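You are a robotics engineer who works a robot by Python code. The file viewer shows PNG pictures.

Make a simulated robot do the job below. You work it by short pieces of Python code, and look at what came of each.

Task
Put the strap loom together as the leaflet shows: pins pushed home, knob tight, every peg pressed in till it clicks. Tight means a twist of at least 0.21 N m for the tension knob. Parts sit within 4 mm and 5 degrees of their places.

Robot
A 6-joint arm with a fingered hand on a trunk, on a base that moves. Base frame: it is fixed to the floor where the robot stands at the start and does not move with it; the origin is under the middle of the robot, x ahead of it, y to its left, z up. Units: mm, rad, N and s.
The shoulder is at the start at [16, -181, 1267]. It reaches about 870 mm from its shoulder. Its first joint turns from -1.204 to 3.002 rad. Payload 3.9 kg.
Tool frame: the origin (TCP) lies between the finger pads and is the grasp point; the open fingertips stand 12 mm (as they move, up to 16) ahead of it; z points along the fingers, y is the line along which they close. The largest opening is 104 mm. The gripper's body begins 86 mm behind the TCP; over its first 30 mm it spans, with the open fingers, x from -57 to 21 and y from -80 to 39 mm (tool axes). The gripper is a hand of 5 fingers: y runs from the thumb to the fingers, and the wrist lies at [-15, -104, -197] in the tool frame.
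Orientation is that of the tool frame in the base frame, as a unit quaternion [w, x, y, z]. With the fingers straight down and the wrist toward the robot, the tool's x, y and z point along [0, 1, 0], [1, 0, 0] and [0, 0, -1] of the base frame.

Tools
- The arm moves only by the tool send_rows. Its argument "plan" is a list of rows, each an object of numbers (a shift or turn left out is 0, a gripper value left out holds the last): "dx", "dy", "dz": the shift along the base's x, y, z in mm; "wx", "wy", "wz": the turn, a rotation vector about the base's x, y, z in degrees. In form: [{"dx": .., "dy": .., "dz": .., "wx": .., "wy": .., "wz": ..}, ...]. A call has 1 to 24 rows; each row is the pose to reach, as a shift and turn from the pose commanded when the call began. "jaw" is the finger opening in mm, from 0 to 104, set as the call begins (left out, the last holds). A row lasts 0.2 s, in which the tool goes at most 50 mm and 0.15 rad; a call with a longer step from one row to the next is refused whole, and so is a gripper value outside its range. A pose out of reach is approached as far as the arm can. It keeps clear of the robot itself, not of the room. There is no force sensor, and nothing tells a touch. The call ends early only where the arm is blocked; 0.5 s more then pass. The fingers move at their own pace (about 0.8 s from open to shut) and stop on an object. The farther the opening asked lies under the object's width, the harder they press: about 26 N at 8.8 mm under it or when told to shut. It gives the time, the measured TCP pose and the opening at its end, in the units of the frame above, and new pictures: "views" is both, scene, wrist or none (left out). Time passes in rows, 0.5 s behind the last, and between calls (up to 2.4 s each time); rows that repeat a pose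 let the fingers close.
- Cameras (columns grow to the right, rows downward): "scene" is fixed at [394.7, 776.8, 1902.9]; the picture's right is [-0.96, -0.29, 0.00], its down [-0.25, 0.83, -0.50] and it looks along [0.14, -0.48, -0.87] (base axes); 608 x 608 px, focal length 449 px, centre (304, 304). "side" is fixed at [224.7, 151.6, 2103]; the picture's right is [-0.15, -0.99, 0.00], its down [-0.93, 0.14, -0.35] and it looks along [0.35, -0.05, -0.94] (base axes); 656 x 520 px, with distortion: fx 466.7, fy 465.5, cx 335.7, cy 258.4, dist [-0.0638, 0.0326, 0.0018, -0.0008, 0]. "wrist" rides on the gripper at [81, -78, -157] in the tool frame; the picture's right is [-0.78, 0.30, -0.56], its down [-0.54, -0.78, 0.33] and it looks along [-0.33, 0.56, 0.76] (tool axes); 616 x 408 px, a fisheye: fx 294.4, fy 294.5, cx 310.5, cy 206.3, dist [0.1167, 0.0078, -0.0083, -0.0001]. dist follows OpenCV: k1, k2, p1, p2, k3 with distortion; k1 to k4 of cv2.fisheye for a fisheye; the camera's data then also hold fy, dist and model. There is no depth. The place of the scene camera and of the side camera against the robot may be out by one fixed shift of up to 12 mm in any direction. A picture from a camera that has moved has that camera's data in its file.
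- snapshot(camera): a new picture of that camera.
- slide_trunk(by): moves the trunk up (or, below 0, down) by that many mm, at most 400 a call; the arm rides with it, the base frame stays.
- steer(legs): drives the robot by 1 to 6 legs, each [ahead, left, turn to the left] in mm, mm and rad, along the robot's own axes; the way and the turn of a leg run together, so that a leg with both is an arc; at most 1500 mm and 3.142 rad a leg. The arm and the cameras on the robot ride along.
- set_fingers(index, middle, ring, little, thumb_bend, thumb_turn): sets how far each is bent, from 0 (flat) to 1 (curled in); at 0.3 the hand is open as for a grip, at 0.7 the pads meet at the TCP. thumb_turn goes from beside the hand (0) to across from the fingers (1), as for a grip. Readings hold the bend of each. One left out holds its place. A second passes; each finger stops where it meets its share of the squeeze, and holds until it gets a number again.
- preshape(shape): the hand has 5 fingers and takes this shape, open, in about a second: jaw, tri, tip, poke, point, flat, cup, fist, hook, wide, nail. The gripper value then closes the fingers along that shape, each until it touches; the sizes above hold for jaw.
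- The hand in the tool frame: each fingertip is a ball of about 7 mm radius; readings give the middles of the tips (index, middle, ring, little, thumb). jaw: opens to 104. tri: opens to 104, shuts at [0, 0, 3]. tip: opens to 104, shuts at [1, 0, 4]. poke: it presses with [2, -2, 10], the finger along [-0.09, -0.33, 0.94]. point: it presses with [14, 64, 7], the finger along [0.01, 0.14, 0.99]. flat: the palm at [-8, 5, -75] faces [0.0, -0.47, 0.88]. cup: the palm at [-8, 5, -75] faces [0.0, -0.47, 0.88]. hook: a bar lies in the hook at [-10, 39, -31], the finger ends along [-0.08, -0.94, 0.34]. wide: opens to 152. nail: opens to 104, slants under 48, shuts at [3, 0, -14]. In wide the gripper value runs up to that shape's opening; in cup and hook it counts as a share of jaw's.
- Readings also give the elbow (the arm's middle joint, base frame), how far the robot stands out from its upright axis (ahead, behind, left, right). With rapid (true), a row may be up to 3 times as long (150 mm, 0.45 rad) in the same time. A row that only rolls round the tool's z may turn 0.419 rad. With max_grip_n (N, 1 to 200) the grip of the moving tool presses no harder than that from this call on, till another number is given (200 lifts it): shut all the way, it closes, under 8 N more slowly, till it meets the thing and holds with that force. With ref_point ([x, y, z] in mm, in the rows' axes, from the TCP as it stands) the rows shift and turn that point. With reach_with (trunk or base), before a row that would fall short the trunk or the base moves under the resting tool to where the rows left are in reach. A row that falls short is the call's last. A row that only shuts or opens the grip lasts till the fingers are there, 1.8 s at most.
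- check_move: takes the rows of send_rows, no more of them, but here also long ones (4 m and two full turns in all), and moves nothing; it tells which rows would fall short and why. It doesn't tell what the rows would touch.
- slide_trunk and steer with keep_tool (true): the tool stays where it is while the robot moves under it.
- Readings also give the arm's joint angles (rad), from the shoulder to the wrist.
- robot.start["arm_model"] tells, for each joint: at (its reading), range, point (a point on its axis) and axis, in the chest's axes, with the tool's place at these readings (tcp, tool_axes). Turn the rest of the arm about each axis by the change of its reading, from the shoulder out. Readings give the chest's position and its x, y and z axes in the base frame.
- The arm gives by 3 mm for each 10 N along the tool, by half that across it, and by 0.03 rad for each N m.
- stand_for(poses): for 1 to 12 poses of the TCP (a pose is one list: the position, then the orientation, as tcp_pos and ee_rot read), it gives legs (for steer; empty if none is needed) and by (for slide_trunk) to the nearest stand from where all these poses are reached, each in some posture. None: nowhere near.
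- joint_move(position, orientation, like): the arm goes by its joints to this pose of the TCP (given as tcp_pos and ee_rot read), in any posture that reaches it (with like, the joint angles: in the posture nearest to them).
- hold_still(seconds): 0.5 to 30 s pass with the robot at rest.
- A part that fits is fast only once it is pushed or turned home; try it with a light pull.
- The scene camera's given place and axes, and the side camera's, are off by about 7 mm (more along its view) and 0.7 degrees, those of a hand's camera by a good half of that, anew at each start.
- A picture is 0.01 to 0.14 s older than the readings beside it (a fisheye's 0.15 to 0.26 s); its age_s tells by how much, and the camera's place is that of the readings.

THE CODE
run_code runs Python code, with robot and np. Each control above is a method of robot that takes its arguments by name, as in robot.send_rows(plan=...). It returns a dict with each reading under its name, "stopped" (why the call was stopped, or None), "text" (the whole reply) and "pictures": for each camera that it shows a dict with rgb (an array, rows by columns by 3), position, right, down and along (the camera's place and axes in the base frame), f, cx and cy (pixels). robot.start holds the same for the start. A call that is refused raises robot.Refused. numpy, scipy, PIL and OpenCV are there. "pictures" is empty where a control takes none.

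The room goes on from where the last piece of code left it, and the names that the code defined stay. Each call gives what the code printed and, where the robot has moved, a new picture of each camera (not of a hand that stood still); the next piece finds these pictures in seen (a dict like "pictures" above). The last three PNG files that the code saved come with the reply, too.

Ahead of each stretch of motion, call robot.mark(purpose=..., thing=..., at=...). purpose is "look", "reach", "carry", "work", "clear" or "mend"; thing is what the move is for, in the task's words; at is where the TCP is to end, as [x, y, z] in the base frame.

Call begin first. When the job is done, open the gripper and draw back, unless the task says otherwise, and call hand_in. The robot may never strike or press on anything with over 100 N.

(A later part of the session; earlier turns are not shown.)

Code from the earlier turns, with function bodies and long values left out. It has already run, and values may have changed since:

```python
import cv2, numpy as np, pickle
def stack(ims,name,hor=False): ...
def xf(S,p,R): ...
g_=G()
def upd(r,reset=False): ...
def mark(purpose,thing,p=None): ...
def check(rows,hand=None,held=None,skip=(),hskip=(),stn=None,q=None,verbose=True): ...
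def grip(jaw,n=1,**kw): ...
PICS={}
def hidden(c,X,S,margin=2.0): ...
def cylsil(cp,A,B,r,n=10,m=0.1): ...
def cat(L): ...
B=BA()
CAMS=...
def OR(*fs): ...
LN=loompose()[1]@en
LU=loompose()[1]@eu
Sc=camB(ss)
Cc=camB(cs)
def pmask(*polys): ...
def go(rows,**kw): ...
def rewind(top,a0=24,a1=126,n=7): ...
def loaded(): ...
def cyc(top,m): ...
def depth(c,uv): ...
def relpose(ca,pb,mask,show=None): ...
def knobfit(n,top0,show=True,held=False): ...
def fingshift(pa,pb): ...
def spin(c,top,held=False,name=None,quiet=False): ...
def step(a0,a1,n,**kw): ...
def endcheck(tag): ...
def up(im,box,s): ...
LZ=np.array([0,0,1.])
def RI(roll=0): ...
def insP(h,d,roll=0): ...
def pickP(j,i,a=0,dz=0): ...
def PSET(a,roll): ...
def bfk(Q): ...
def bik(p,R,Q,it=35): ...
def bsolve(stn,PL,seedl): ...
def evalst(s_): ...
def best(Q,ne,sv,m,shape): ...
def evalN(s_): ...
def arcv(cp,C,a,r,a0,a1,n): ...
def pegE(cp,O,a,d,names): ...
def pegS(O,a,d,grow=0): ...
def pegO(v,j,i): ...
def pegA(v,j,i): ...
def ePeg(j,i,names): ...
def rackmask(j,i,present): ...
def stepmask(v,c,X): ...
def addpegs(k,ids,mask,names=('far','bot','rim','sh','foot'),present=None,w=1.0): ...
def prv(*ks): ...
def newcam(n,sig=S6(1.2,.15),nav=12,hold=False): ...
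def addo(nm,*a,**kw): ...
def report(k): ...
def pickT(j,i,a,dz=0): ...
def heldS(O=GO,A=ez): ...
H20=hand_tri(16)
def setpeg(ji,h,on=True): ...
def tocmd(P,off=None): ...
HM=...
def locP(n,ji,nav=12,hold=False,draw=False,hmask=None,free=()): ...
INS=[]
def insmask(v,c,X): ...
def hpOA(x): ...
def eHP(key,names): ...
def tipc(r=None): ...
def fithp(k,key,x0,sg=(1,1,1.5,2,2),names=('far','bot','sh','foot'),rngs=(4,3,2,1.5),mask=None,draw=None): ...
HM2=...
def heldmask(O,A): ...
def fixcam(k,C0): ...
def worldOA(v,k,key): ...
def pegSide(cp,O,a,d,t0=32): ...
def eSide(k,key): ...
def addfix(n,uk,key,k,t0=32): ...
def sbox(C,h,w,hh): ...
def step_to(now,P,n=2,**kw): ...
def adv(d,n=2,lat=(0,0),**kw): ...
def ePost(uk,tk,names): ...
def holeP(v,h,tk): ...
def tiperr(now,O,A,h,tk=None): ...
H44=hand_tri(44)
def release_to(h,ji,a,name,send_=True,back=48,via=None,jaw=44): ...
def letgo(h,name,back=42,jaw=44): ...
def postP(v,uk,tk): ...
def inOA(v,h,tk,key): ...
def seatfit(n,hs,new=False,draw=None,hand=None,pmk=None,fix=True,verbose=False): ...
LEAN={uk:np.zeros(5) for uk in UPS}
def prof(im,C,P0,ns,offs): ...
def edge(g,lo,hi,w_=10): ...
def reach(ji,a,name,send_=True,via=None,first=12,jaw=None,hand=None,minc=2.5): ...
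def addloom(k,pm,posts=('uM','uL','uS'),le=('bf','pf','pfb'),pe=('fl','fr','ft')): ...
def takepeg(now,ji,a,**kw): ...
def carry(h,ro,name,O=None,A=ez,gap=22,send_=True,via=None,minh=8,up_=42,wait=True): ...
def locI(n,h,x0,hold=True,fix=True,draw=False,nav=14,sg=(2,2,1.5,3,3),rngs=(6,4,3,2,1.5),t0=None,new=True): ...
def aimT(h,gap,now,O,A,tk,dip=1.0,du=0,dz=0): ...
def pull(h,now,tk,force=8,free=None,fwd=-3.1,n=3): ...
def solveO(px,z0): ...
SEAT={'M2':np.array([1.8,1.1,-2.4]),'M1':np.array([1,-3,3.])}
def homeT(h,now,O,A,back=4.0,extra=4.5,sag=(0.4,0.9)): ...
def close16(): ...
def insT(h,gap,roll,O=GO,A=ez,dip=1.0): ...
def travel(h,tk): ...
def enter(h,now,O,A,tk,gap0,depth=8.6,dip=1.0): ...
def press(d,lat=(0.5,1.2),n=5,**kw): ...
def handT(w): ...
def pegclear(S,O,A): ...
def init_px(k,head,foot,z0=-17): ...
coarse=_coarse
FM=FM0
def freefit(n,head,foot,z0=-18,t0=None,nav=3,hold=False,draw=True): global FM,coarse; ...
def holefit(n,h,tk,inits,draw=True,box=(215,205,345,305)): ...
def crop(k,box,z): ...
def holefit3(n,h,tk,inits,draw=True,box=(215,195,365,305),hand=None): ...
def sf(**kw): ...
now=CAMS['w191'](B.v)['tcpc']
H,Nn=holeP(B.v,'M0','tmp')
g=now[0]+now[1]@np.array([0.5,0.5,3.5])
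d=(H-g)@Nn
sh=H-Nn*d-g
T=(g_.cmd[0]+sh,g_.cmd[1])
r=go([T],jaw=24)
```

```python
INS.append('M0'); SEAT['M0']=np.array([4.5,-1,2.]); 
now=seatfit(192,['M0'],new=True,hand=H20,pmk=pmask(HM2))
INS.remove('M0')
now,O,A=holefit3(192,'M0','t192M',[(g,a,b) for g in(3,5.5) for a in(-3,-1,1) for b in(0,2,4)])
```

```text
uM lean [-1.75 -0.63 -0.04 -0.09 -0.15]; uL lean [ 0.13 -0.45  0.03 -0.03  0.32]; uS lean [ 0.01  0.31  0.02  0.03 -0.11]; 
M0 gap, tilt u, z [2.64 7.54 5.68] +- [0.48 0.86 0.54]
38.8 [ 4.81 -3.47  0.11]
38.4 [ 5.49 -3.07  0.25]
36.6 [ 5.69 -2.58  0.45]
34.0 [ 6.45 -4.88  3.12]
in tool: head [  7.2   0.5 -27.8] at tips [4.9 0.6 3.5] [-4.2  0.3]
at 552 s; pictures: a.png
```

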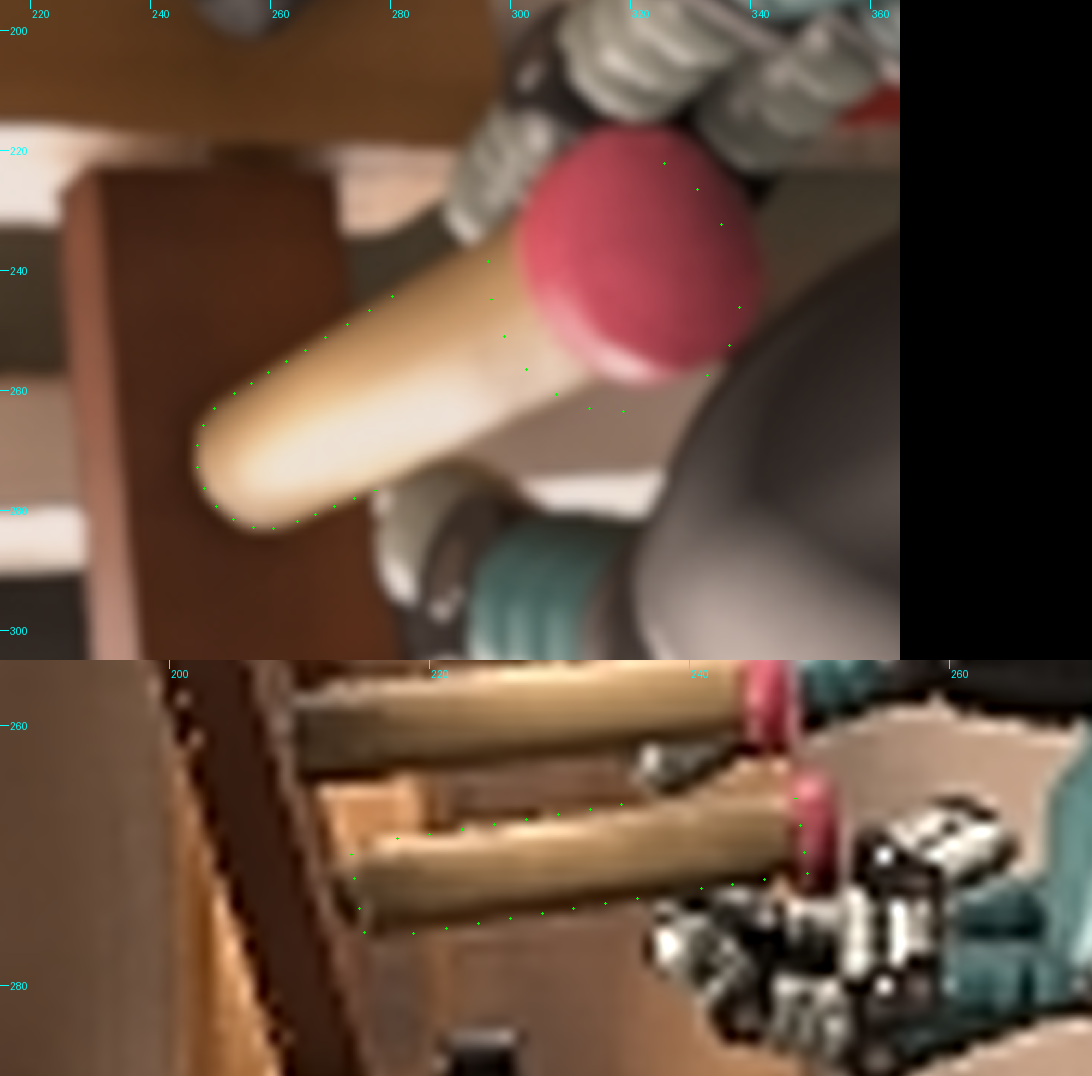

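```python
def fromtool(n,h,tk,O):
    now=CAMS['w%d'%n](B.v)['tcpc']; Ow=now[0]+now[1]@O; H=holeP(B.v,h,tk)[0]; Rp=postP(B.v,'u'+h[0],tk)[1]; a=Rp.T@(H-Ow)
    return (np.linalg.norm(a)-B.v['pg'][3],np.degrees(np.arctan(a[0]/a[1])),np.degrees(np.arctan(a[2]/a[1])))
ini=[]
for z0 in(-25,-27,-29):
    x0=coarse('w192',z0); print(x0.round(1),np.round(fromtool(192,'M0','t192M',x0[:3]),1)); ini.append(fromtool(192,'M0','t192M',x0[:3]))
now,O,A=holefit3(192,'M0','t192M',ini)
```

```text
[  4.    7.  -25.   -2.9  -3.5] [ 2.6 -0.3  2.4]
[  5.    5.  -27.   -2.9  -2.3] [ 4.5 -1.3  1.6]
[  6.    4.  -29.   -2.9  -2.3] [ 6.5 -2.   1.4]
28.5 [ 6.09 -2.12  1.51]
28.4 [ 5.89 -2.01  1.6 ]
28.2 [ 6.05 -2.09  1.52]
in tool: head [  6.3   4.1 -28.6] at tips [4.2 3.1 3.5] [-3.7 -1.7]
at 552 s; pictures: a.png
```

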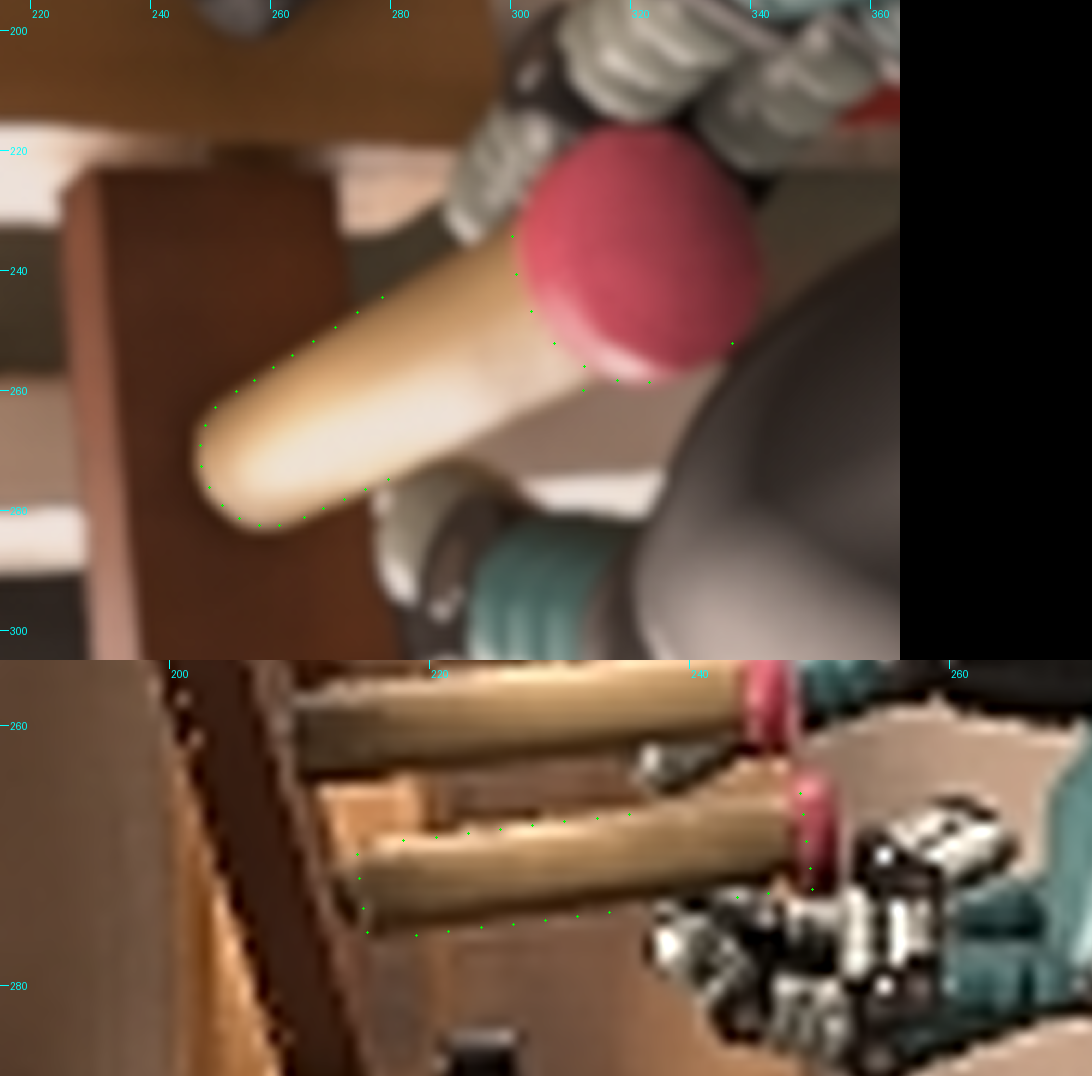

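```python
r=grip(0); tp=np.array(r['fingertips'])[[0,1,4]]; print(tp.round(1).tolist())
df=tp[0,1]-tp[1,1]; print('diff',df)
now,O,A,e=locI(193,'M0',np.r_[5,1,-27.5,-3,0],t0=(-2,0,0),draw=True,hold=False)
```

```text
t=553.4 tcp=[179.2 755.5 894.2] err=[-1.   2.  -0.2] [-0.16  0.03  0.1 ]deg open=13.0 q=[ 0.78  0.01  0.7  -0.12 -0.47 -2.35] stop=None
[[10.4, 19.8, 4.5], [-9.2, 1.5, -1.7], [-0.9, -7.2, 1.4]]
diff 18.3
hand camera alone: tenon - hole u -0.20 z -0.07  shoulder gap 4.87  axis deg (u,z) [-3.48  1.42]
w193T:30/0.14 w193U:0/-1.00 w193H:33/0.34 s193H:15/0.88 c193H:31/0.23
in hand [  7.72   3.86 -26.05  -4.55  -0.97] lean [-3.09  0.31 -0.05  0.02  0.02] off [-3.34  1.81  0.2 ] tips [[10.4, 19.8], [-9.2, 1.5], [-0.9, -7.2]]
tenon - hole u -0.72 z -0.29  shoulder gap 3.36  axis deg (u,z) [-3.26  0.99]
at 553 s; pictures: scene, wrist, side, a.png
```

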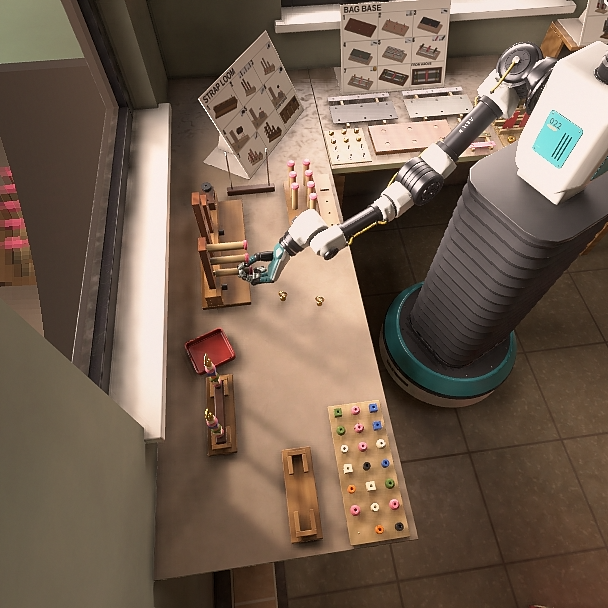

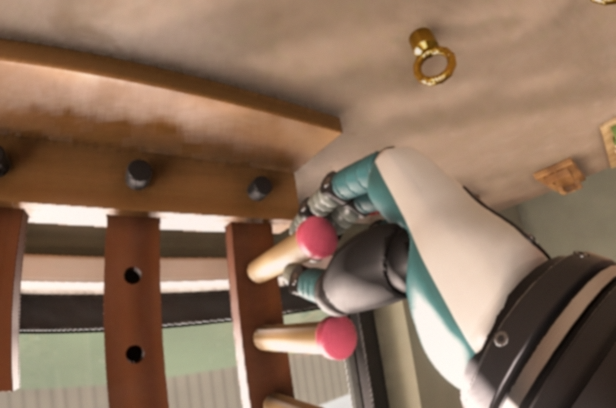

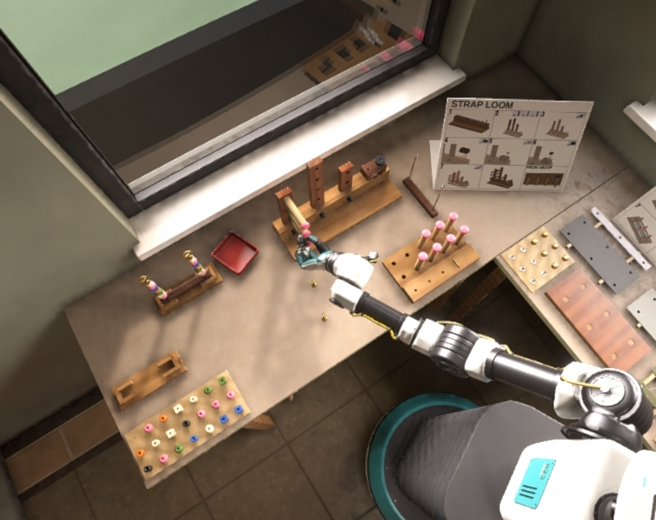

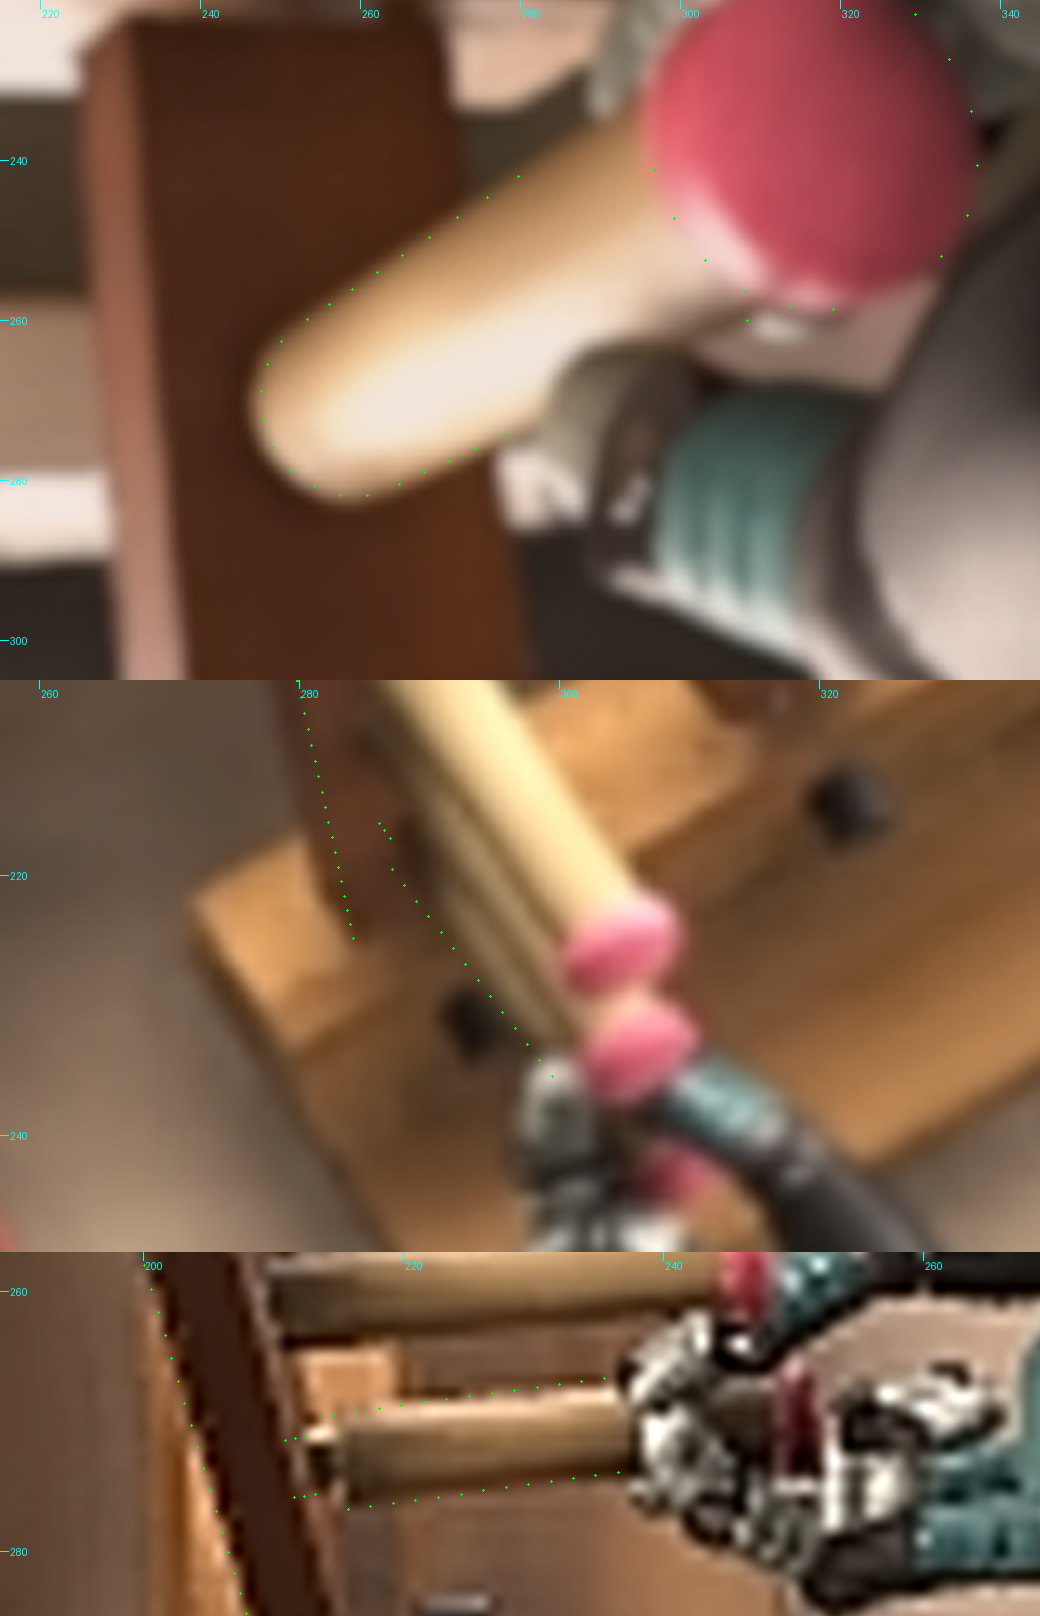

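```python
p,R=g_.cmd; T=(p+R@np.array([8,2,0]),R)
mark('mend','peg 3',T[0])
r=go([T],jaw=38); print(np.round(r['fingertips'],1)[[0,1,4]].tolist())
def hang(n,h,z0s=(-25,-27,-29),hand=None,**kw):
    seatfit(n,INS[:1],new=True,hand=H44 if hand is None else hand,pmk=OR(pmask(HM),lambda v,c,X:hidden(c,X,pegS(*inOA(v,h,'t%d%s'%(n,h[0]),'tmpk'),v['pg']),8)))
    tk='t%d%s'%(n,h[0]); ini=[]
    for z0 in z0s:
        x0=coarse('w%d'%n,z0); ini.append(fromtool(n,h,tk,x0[:3])); print(x0.round(1),np.round(ini[-1],1))
    return holefit3(n,h,tk,ini,hand=hand,**kw)
B.v['tmpk']=np.array([4,-3,2.])
now,O,A=hang(194,'M0',hand=H44)
```

```text
t=554.1 tcp=[185.1 755.4 889.2] err=[-1.   2.   0.6] [0.04 0.06 0.12]deg open=23.1 q=[ 0.78  0.02  0.7  -0.11 -0.46 -2.36] stop=None
[[10.3, 27.1, 4.1], [-9.1, 10.6, 0.0], [-1.2, -14.1, 1.4]]
uM lean [-3.09 -0.17 -0.03 -0.08 -0.05]; uL lean [ 0.16 -0.38  0.02 -0.05  0.17]; uS lean [ 0.1   0.18  0.01  0.02 -0.12]; 
M2 gap, tilt u, z [ 0.59  0.34 -0.21] +- [0.81 1.23 1.44]
[  9.    9.  -25.   -9.2  -4.6] [ 3.5 -5.5  6.9]
[  9.    9.  -27.   -8.7  -5.2] [ 5.5 -5.4  6.7]
[  9.    8.  -29.   -8.1  -4.6] [ 7.4 -5.6  6.1]
45.4 [ 5.95 -6.78  7.45]
45.4 [ 5.94 -6.79  7.48]
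44.5 [ 5.9  -6.78  7.48]
in tool: head [ 11.8   8.9 -27. ] at tips [6.  6.4 3.5] [-10.7  -4.8]
at 554 s; pictures: scene, wrist, side, a.png
```

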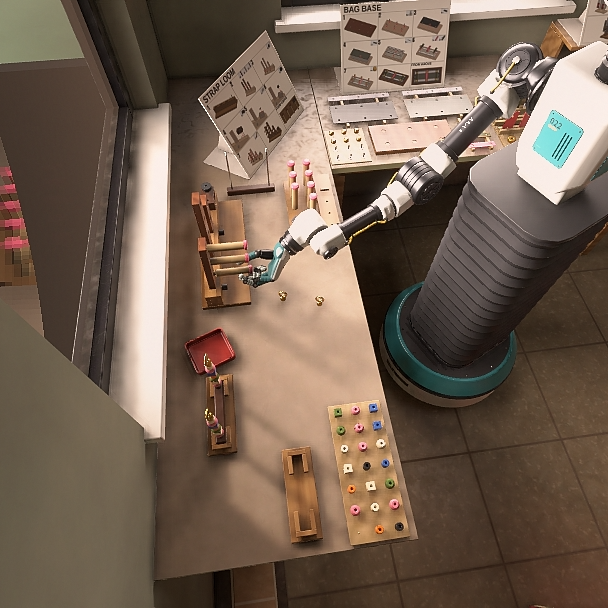

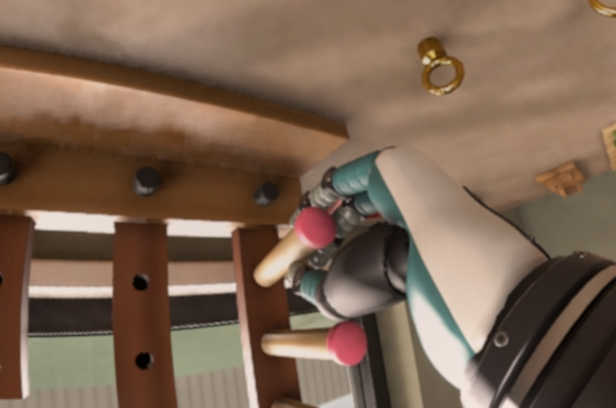

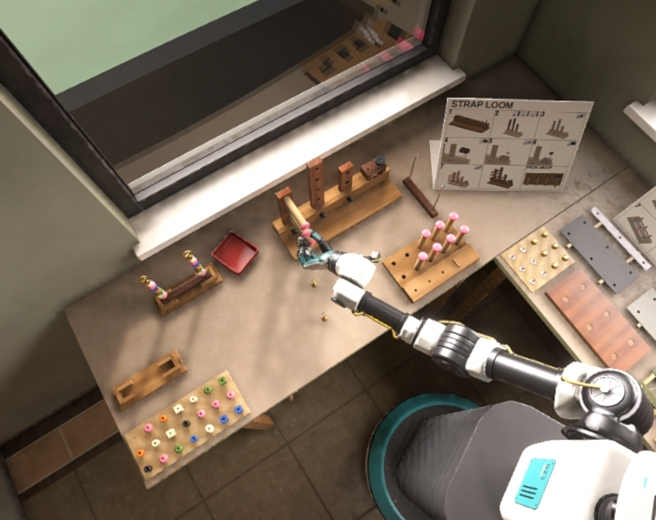

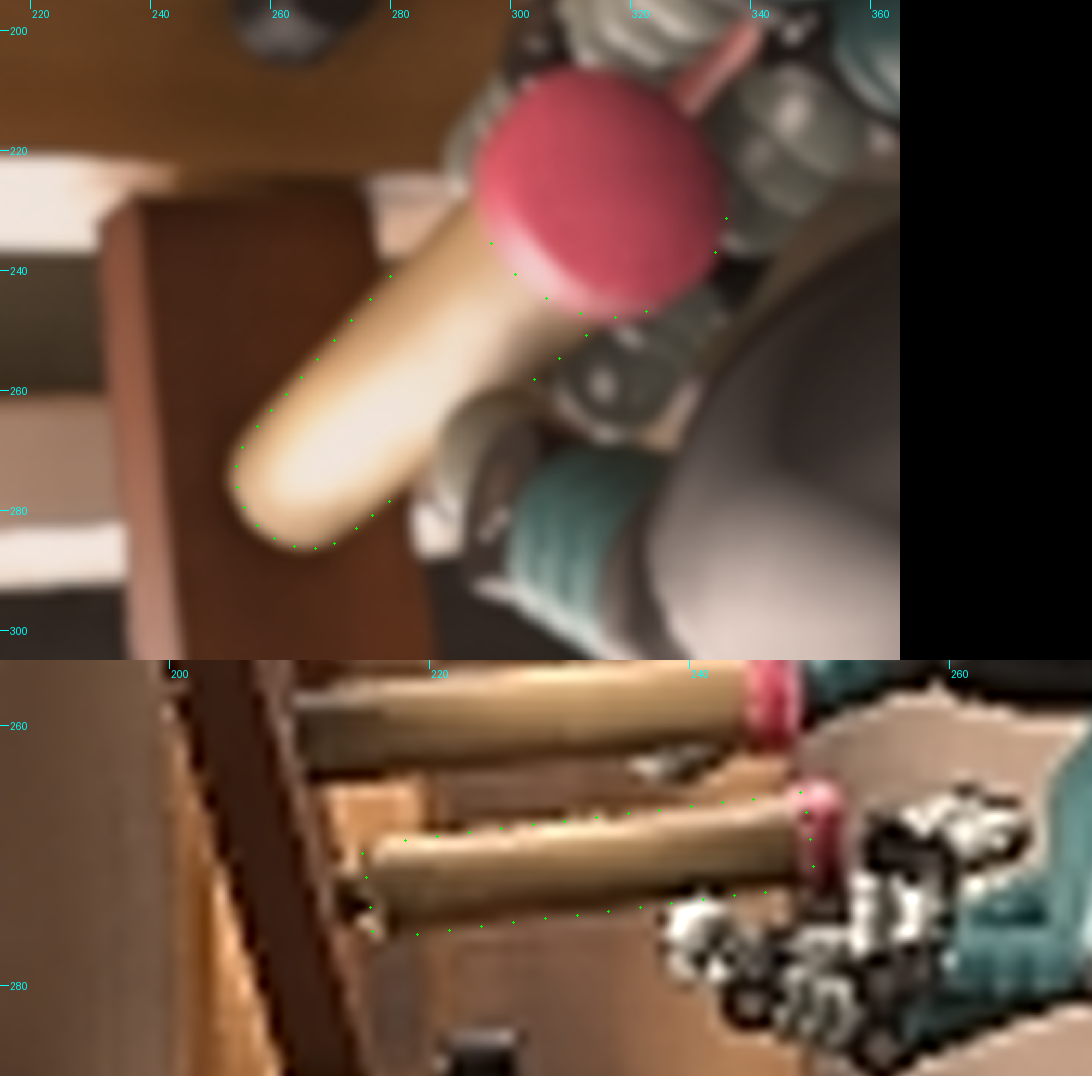

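```python
r=robot.hold_still(seconds=0.5); upd(r); print(r['time'],np.round(r['fingertips'],1)[[0,1,4]].tolist())
B.v['tmpk']=np.array([6,-7,8.])
now,O,A=hang(195,'M0',hand=H44,box=(215,175,365,305))
```

```text
554.7 [[8.8, 26.4, 3.2], [-9.1, 27.2, 4.0], [-1.0, -27.0, 2.7]]
uM lean [-3.09 -0.17 -0.03 -0.16 -0.03]; uL lean [ 0.16 -0.33  0.01 -0.09  0.13]; uS lean [ 0.15  0.22  0.02  0.   -0.14]; 
M2 gap, tilt u, z [ 1.   -1.06  1.23] +- [0.92 1.19 1.44]
[  8.    9.  -25.   -9.2  -5.2] [ 3.6 -5.5  7.3]
[  9.    8.  -27.   -9.2  -4.6] [ 5.6 -6.1  6.9]
[  9.    7.  -29.   -8.7  -4.6] [ 7.5 -6.3  6.2]
44.6 [ 5.84 -6.62  7.51]
43.7 [ 6.03 -6.69  7.48]
43.0 [ 6.03 -6.69  7.49]
in tool: head [ 10.5   8.4 -27.1] at tips [4.7 5.8 3.5] [-10.6  -4.9]
at 555 s; pictures: scene, wrist, side, a.png
```

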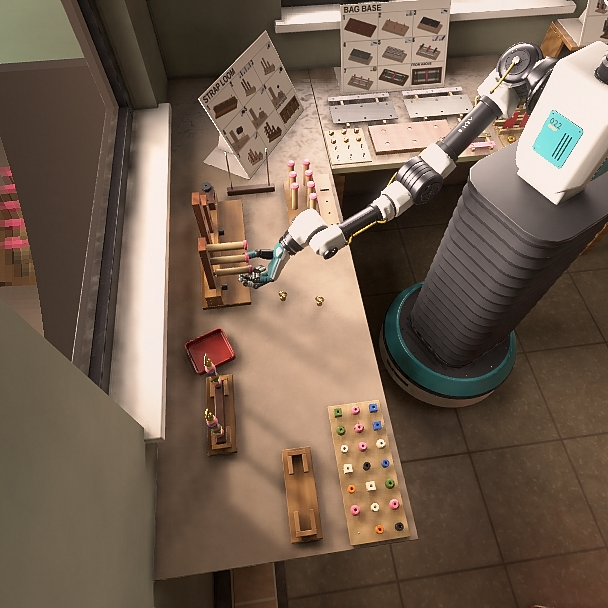

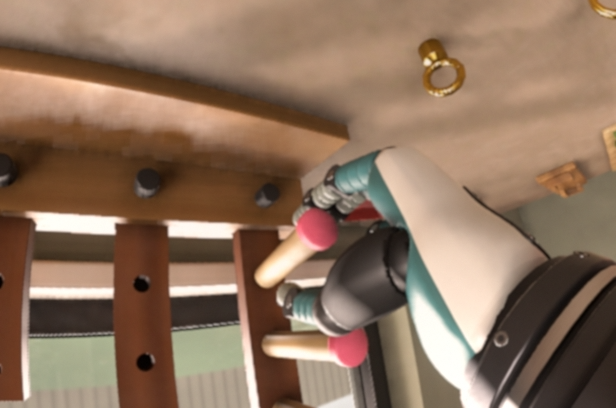

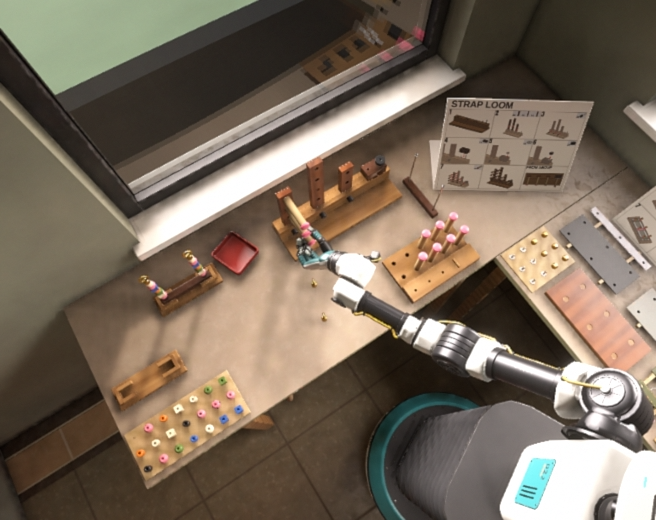

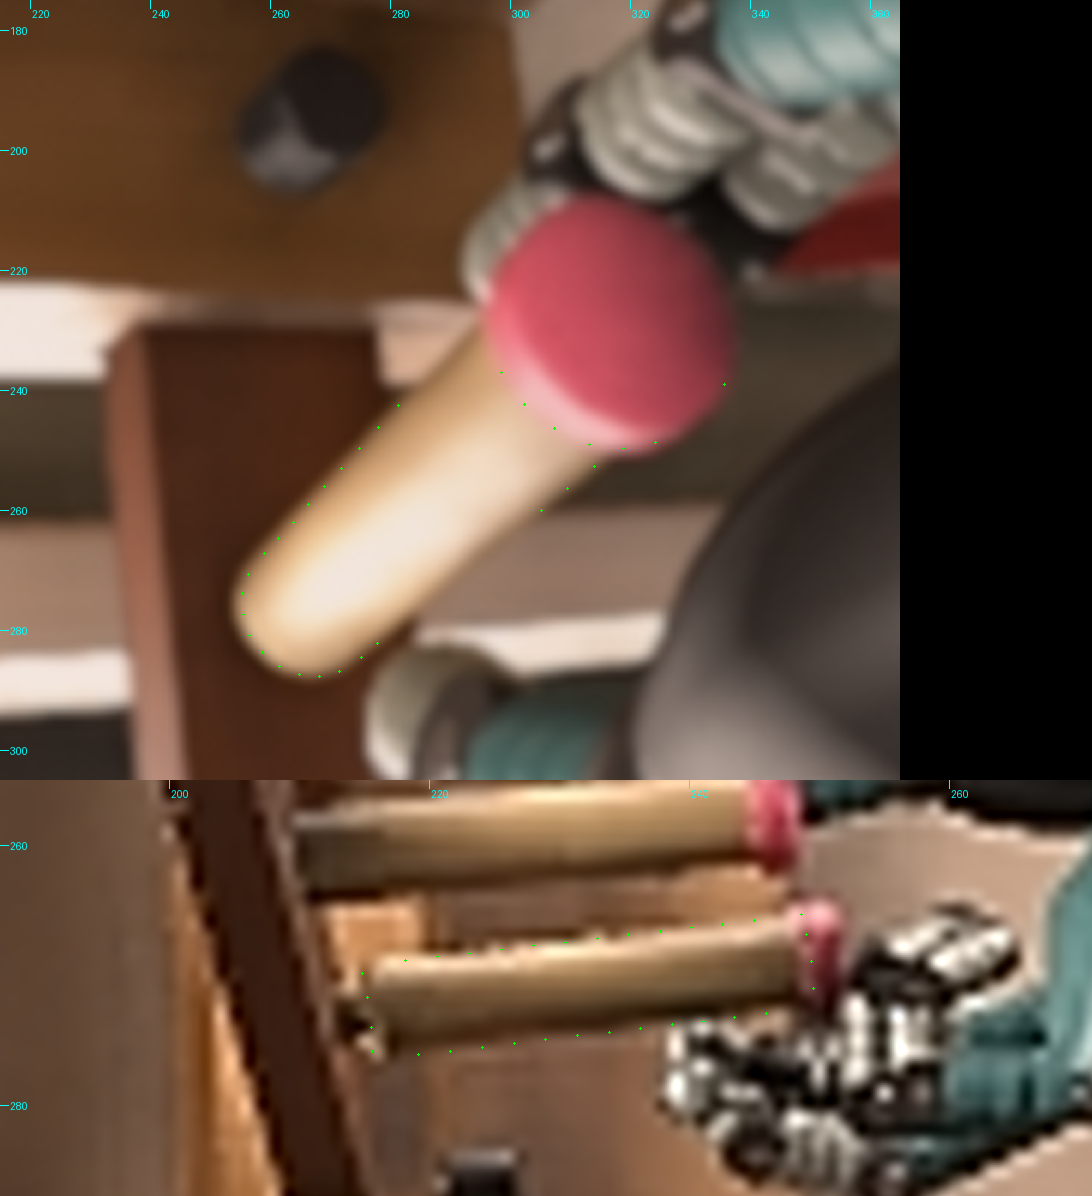

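```python
NEST=np.array([0,2,12.6])
Ow,Aw=inOA(B.v,'M0','t195M','ih195')
p,R=g_.cmd; dlat=R@np.r_[O[:2]-NEST[:2],0]
back=(NEST[2]+8.5)-O[2]
rows=[(p+dlat*0.8-R[:,2]*8,R),(p+dlat-R[:,2]*30,R),(p+dlat-R[:,2]*back,R)]
off=now[0]-p
for p_,R_ in rows: print(pegclear(xf(H44,p_+off,now[1]),Ow,Aw))
check([(p_+off,R_) for p_,R_ in rows],H44); print(dlat.round(1),back)
mark('mend','peg 3',rows[-1][0]); r=go(rows,jaw=42)
r=go([g_.cmd],jaw=3); print(np.round(r['fingertips'],1)[[0,1,4]].tolist())
r=robot.hold_still(seconds=0.5); upd(r); print(np.round(r['fingertips'],1)[[0,1,4]].tolist())
```

```text
(11.8, 90)
(9.3, 90)
(17.0, 90)
rows=3 ikerr=0.0 marg=0.30 sv=-52..-40 dq=0.18 arm=(112.6, 'ring2', 0) hand=(25.1, 'ring1', 9, 1) held=(1000000000.0,) qend=[ 0.58 -0.    1.01 -0.14 -0.57 -2.35]
[  5.9  -0.2 -10.8] 48.22629470056563
t=555.8 tcp=[192.3 706.1 879.2] err=[-0.1  1.1  0.3] [-0.02  0.    0.18]deg open=39.9 q=[ 0.56 -0.    1.04 -0.13 -0.58 -2.35] stop=None
t=557.9 tcp=[191.8 706.2 879.1] err=[-0.6  1.2  0.2] [-0.02  0.11  0.07]deg open=2.0 q=[ 0.56 -0.    1.04 -0.13 -0.58 -2.35] stop=None
[[8.8, 8.1, 4.0], [-8.8, 7.4, 3.8], [-0.3, -9.0, 2.9]]
[[8.8, 8.1, 4.0], [-8.8, 7.4, 3.8], [-0.3, -9.0, 2.9]]
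at 558 s; pictures: scene, wrist, side
```

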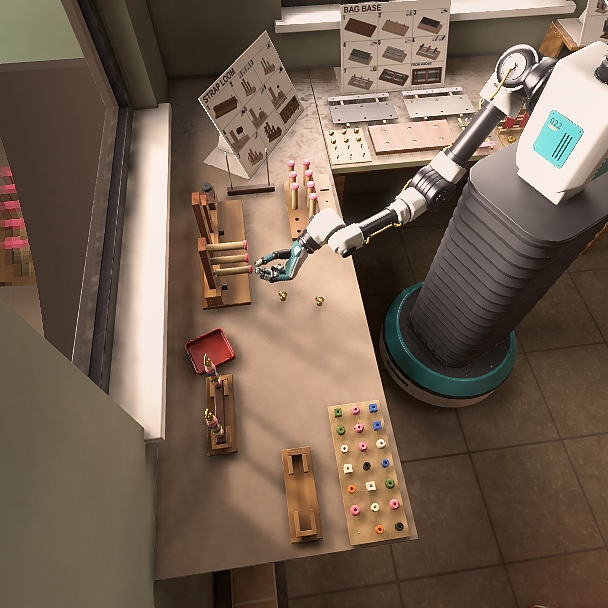

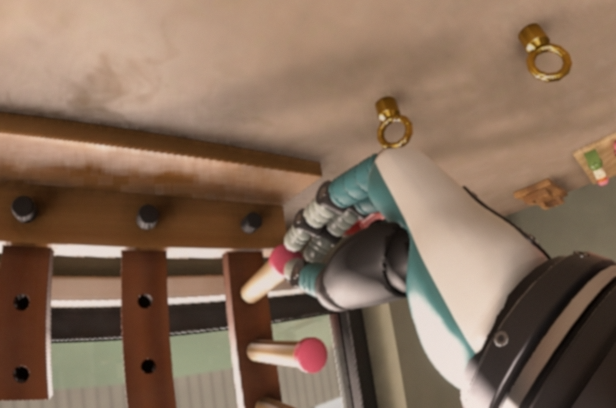

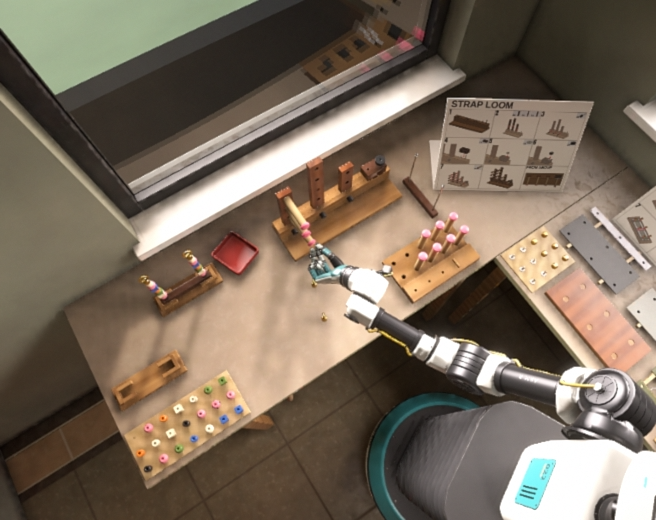

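```python
B.v['tmpk']=B.v['ih195'].copy()
def hang2(n,h,x0,hand=None,box=(215,215,345,315)):
    B.v['tmpk']=np.array(x0,float)
    seatfit(n,[q for q in INS if q!=h][-1:],new=True,hand=H20 if hand is None else hand,pmk=OR(pmask(HM2),lambda v,c,X:hidden(c,X,pegS(*inOA(v,h,'t%d%s'%(n,h[0]),'tmpk'),v['pg']),6)))
    return holefit3(n,h,'t%d%s'%(n,h[0]),[np.array(x0)+d for d in([0,0,0],[0,1,1],[0,-1,1],[0,1,-1],[0,-1,-1])],hand=hand,box=box)
now,O,A=hang2(196,'M0',B.v['ih195'])
```

```text
uM lean [-3.03 -0.06 -0.04 -0.2  -0.05]; uL lean [ 0.16 -0.32  0.03 -0.15  0.1 ]; uS lean [ 0.18  0.44  0.   -0.1  -0.09]; 
M1 gap, tilt u, z [ 0.51 -0.32 -0.22] +- [0.54 0.47 0.22]
50.1 [ 7.26 -6.76  6.94]
49.2 [ 6.99 -6.82  7.02]
48.8 [ 5.98 -6.76  7.06]
48.4 [ 5.95 -6.76  7.06]
in tool: head [ 0.4  1.7 20.4] at tips [3.5 3.  3.5] [-10.3  -4.4]
at 558 s; pictures: a.png
```

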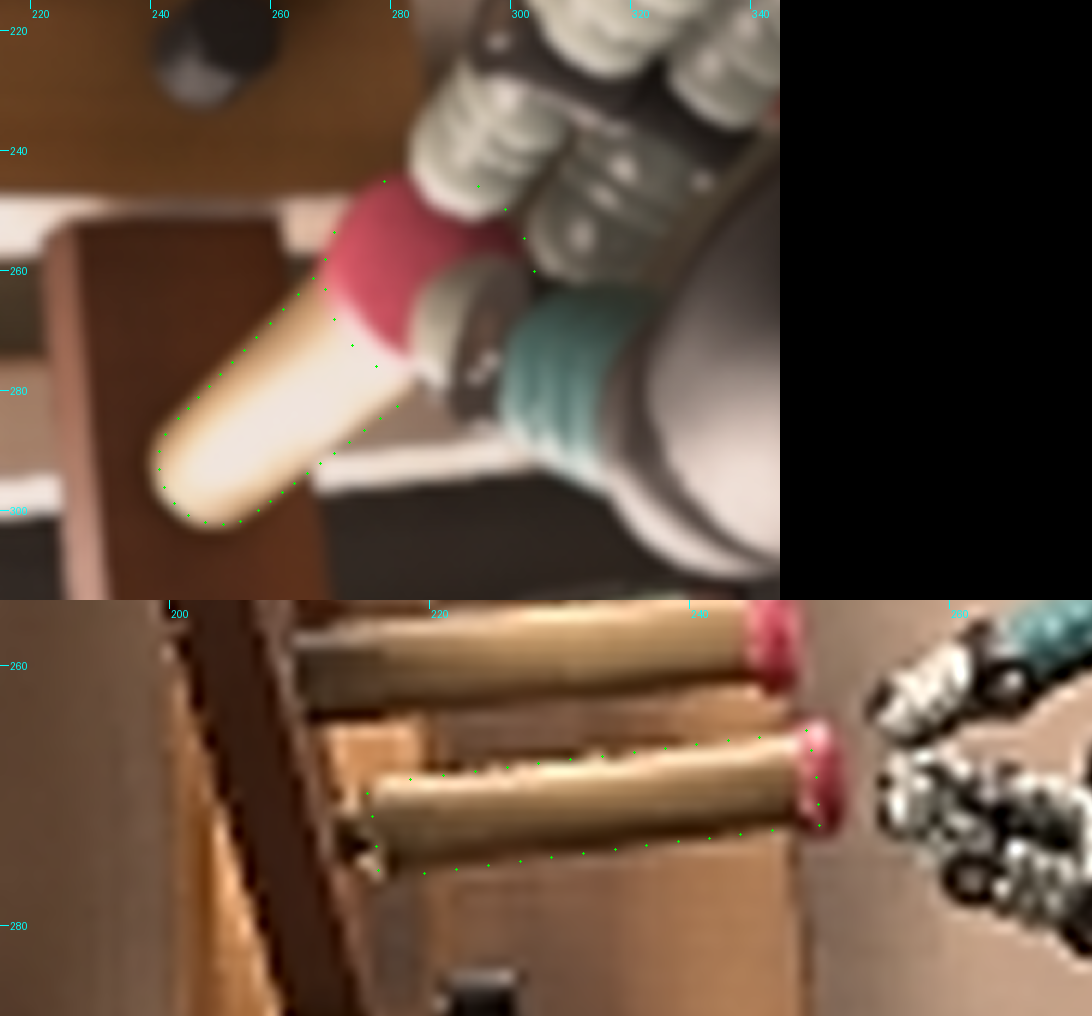

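```python
def nestT(h,now,gap,extra=0,back=3.9,lat=(0,0),N_=None):
    N_=NEST if N_ is None else N_
    B.v['tmp']=np.array([back,0,0,0,0.]); H,Nn=holeP(B.v,h,'tmp'); want=H-Nn*(B.v['pg'][3]+gap)
    return g_.cmd[0]+(want-(now[0]+now[1]@N_))+LN*extra+LU*lat[0]+LZ*lat[1],g_.cmd[1]
NEST=np.array([0,1.6,12.6])
p,R=g_.cmd; T2=nestT('M0',now,5.5,2.5); d=T2[0]-p; print(d.round(1))
lat=d-LN*(d@LN); dn=d@LN
rows=[(p+LN*7+R@np.array([0.3,0.1,0]),R),(p+LN*11+lat*0.12,R),(p+LN*(11+(dn-11)*0.5)+lat*0.42,R),(p+LN*(11+(dn-11)*0.85)+lat*0.74,R),T2]
mark('mend','peg 3',T2[0]); r=go(rows); print(np.round(r['fingertips'],1)[[0,1,4]].tolist())
r=robot.hold_still(seconds=0.5); upd(r)
LEAN['uM'][0]=3.8
now,O,A=hang2(197,'M0',[5.5,0,0]); print('off',(now[0]-g_.cmd[0]).round(1))
```

```text
[-11.7  12.7  16.1]
t=559.9 tcp=[178.2 716.9 891.8] err=[-2.4 -0.8 -3.2] [-0.18 -0.01  0.3 ]deg open=5.2 q=[ 0.62 -0.02  0.98 -0.15 -0.59 -2.35] stop=None
[[9.3, 8.6, 4.7], [-8.4, 8.3, 2.9], [-0.3, -10.0, 2.2]]
uM lean [ 3.67 -0.11  0.04 -0.15 -0.02]; uL lean [ 0.14 -0.28  0.03 -0.08  0.09]; uS lean [ 0.12  0.24  0.01 -0.06 -0.13]; 
M1 gap, tilt u, z [ 0.48 -0.19 -0.26] +- [0.57 0.46 0.21]
51.6 [ 5.63 -0.08  0.31]
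50.8 [ 5.57 -0.05  0.41]
50.7 [ 5.63 -0.11  0.26]
50.2 [ 5.57 -0.15  0.3 ]
in tool: head [ 0.2 -0.8 11.7] at tips [ 0.3 -0.7  3.5] [-0.5 -0.5]
off [-4.5 -0.4 -2.1]
at 560 s; pictures: scene, wrist, side, a.png
```

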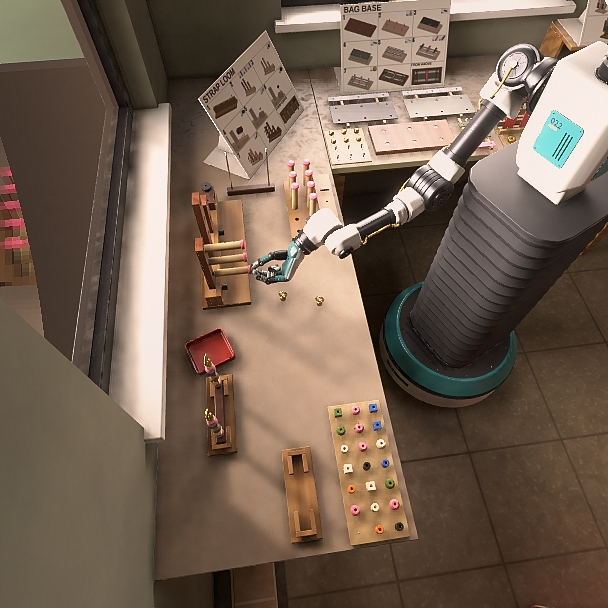

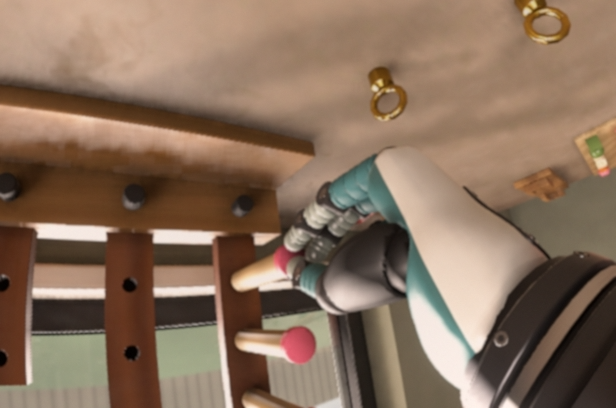

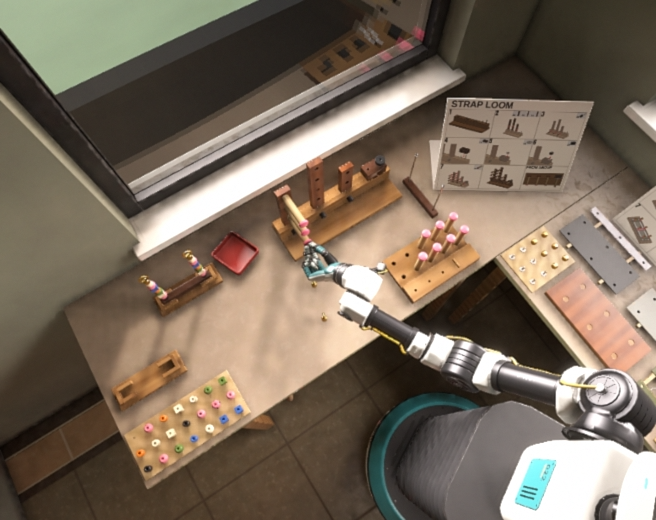

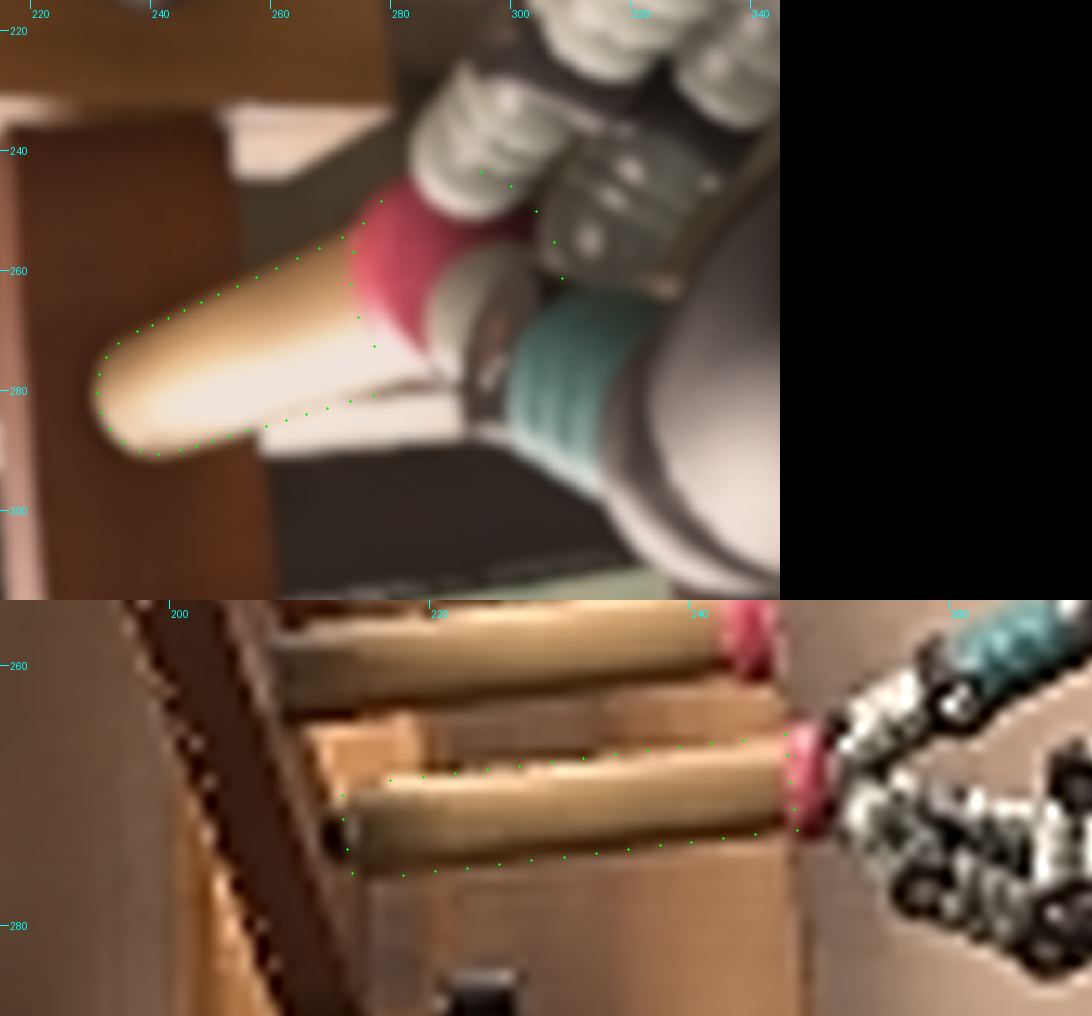

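```python
mark('work','peg 3',g_.cmd[0]+LN*14)
r=press(14,lat=(0.5,1.2),n=4); print(np.round(r['fingertips'],1)[[0,1,4]].tolist())
r=robot.hold_still(seconds=0.5); upd(r)
now,O,A=hang2(198,'M0',[1,0,0]); print('off',(now[0]-g_.cmd[0]).round(1))
```

```text
t=561.6 tcp=[177.2 721.4 892.5] err=[ -3.8 -10.3  -3.7] [-0.56  0.   -0.02]deg open=5.9 q=[ 0.66 -0.01  0.92 -0.14 -0.57 -2.34] stop=None
[[9.1, 10.2, 3.3], [-8.7, 6.7, 1.8], [-0.2, -7.5, 2.8]]
uM lean [ 4.18 -0.22  0.03 -0.13 -0.05]; uL lean [ 0.11 -0.44  0.02 -0.08  0.18]; uS lean [ 0.11  0.21  0.01 -0.04 -0.12]; 
M1 gap, tilt u, z [ 0.46 -0.13 -0.2 ] +- [0.53 0.46 0.2 ]
45.6 [1.18 0.12 0.43]
45.1 [2.44 0.58 0.49]
44.6 [2.64 0.56 0.56]
43.9 [ 1.23 -0.02  0.78]
in tool: head [ 0.2 -0.1 10.5] at tips [ 0.3 -0.   3.5] [-0.6 -0.8]
off [-5.1 -8.5 -2.7]
at 562 s; pictures: scene, wrist, side, a.png
```

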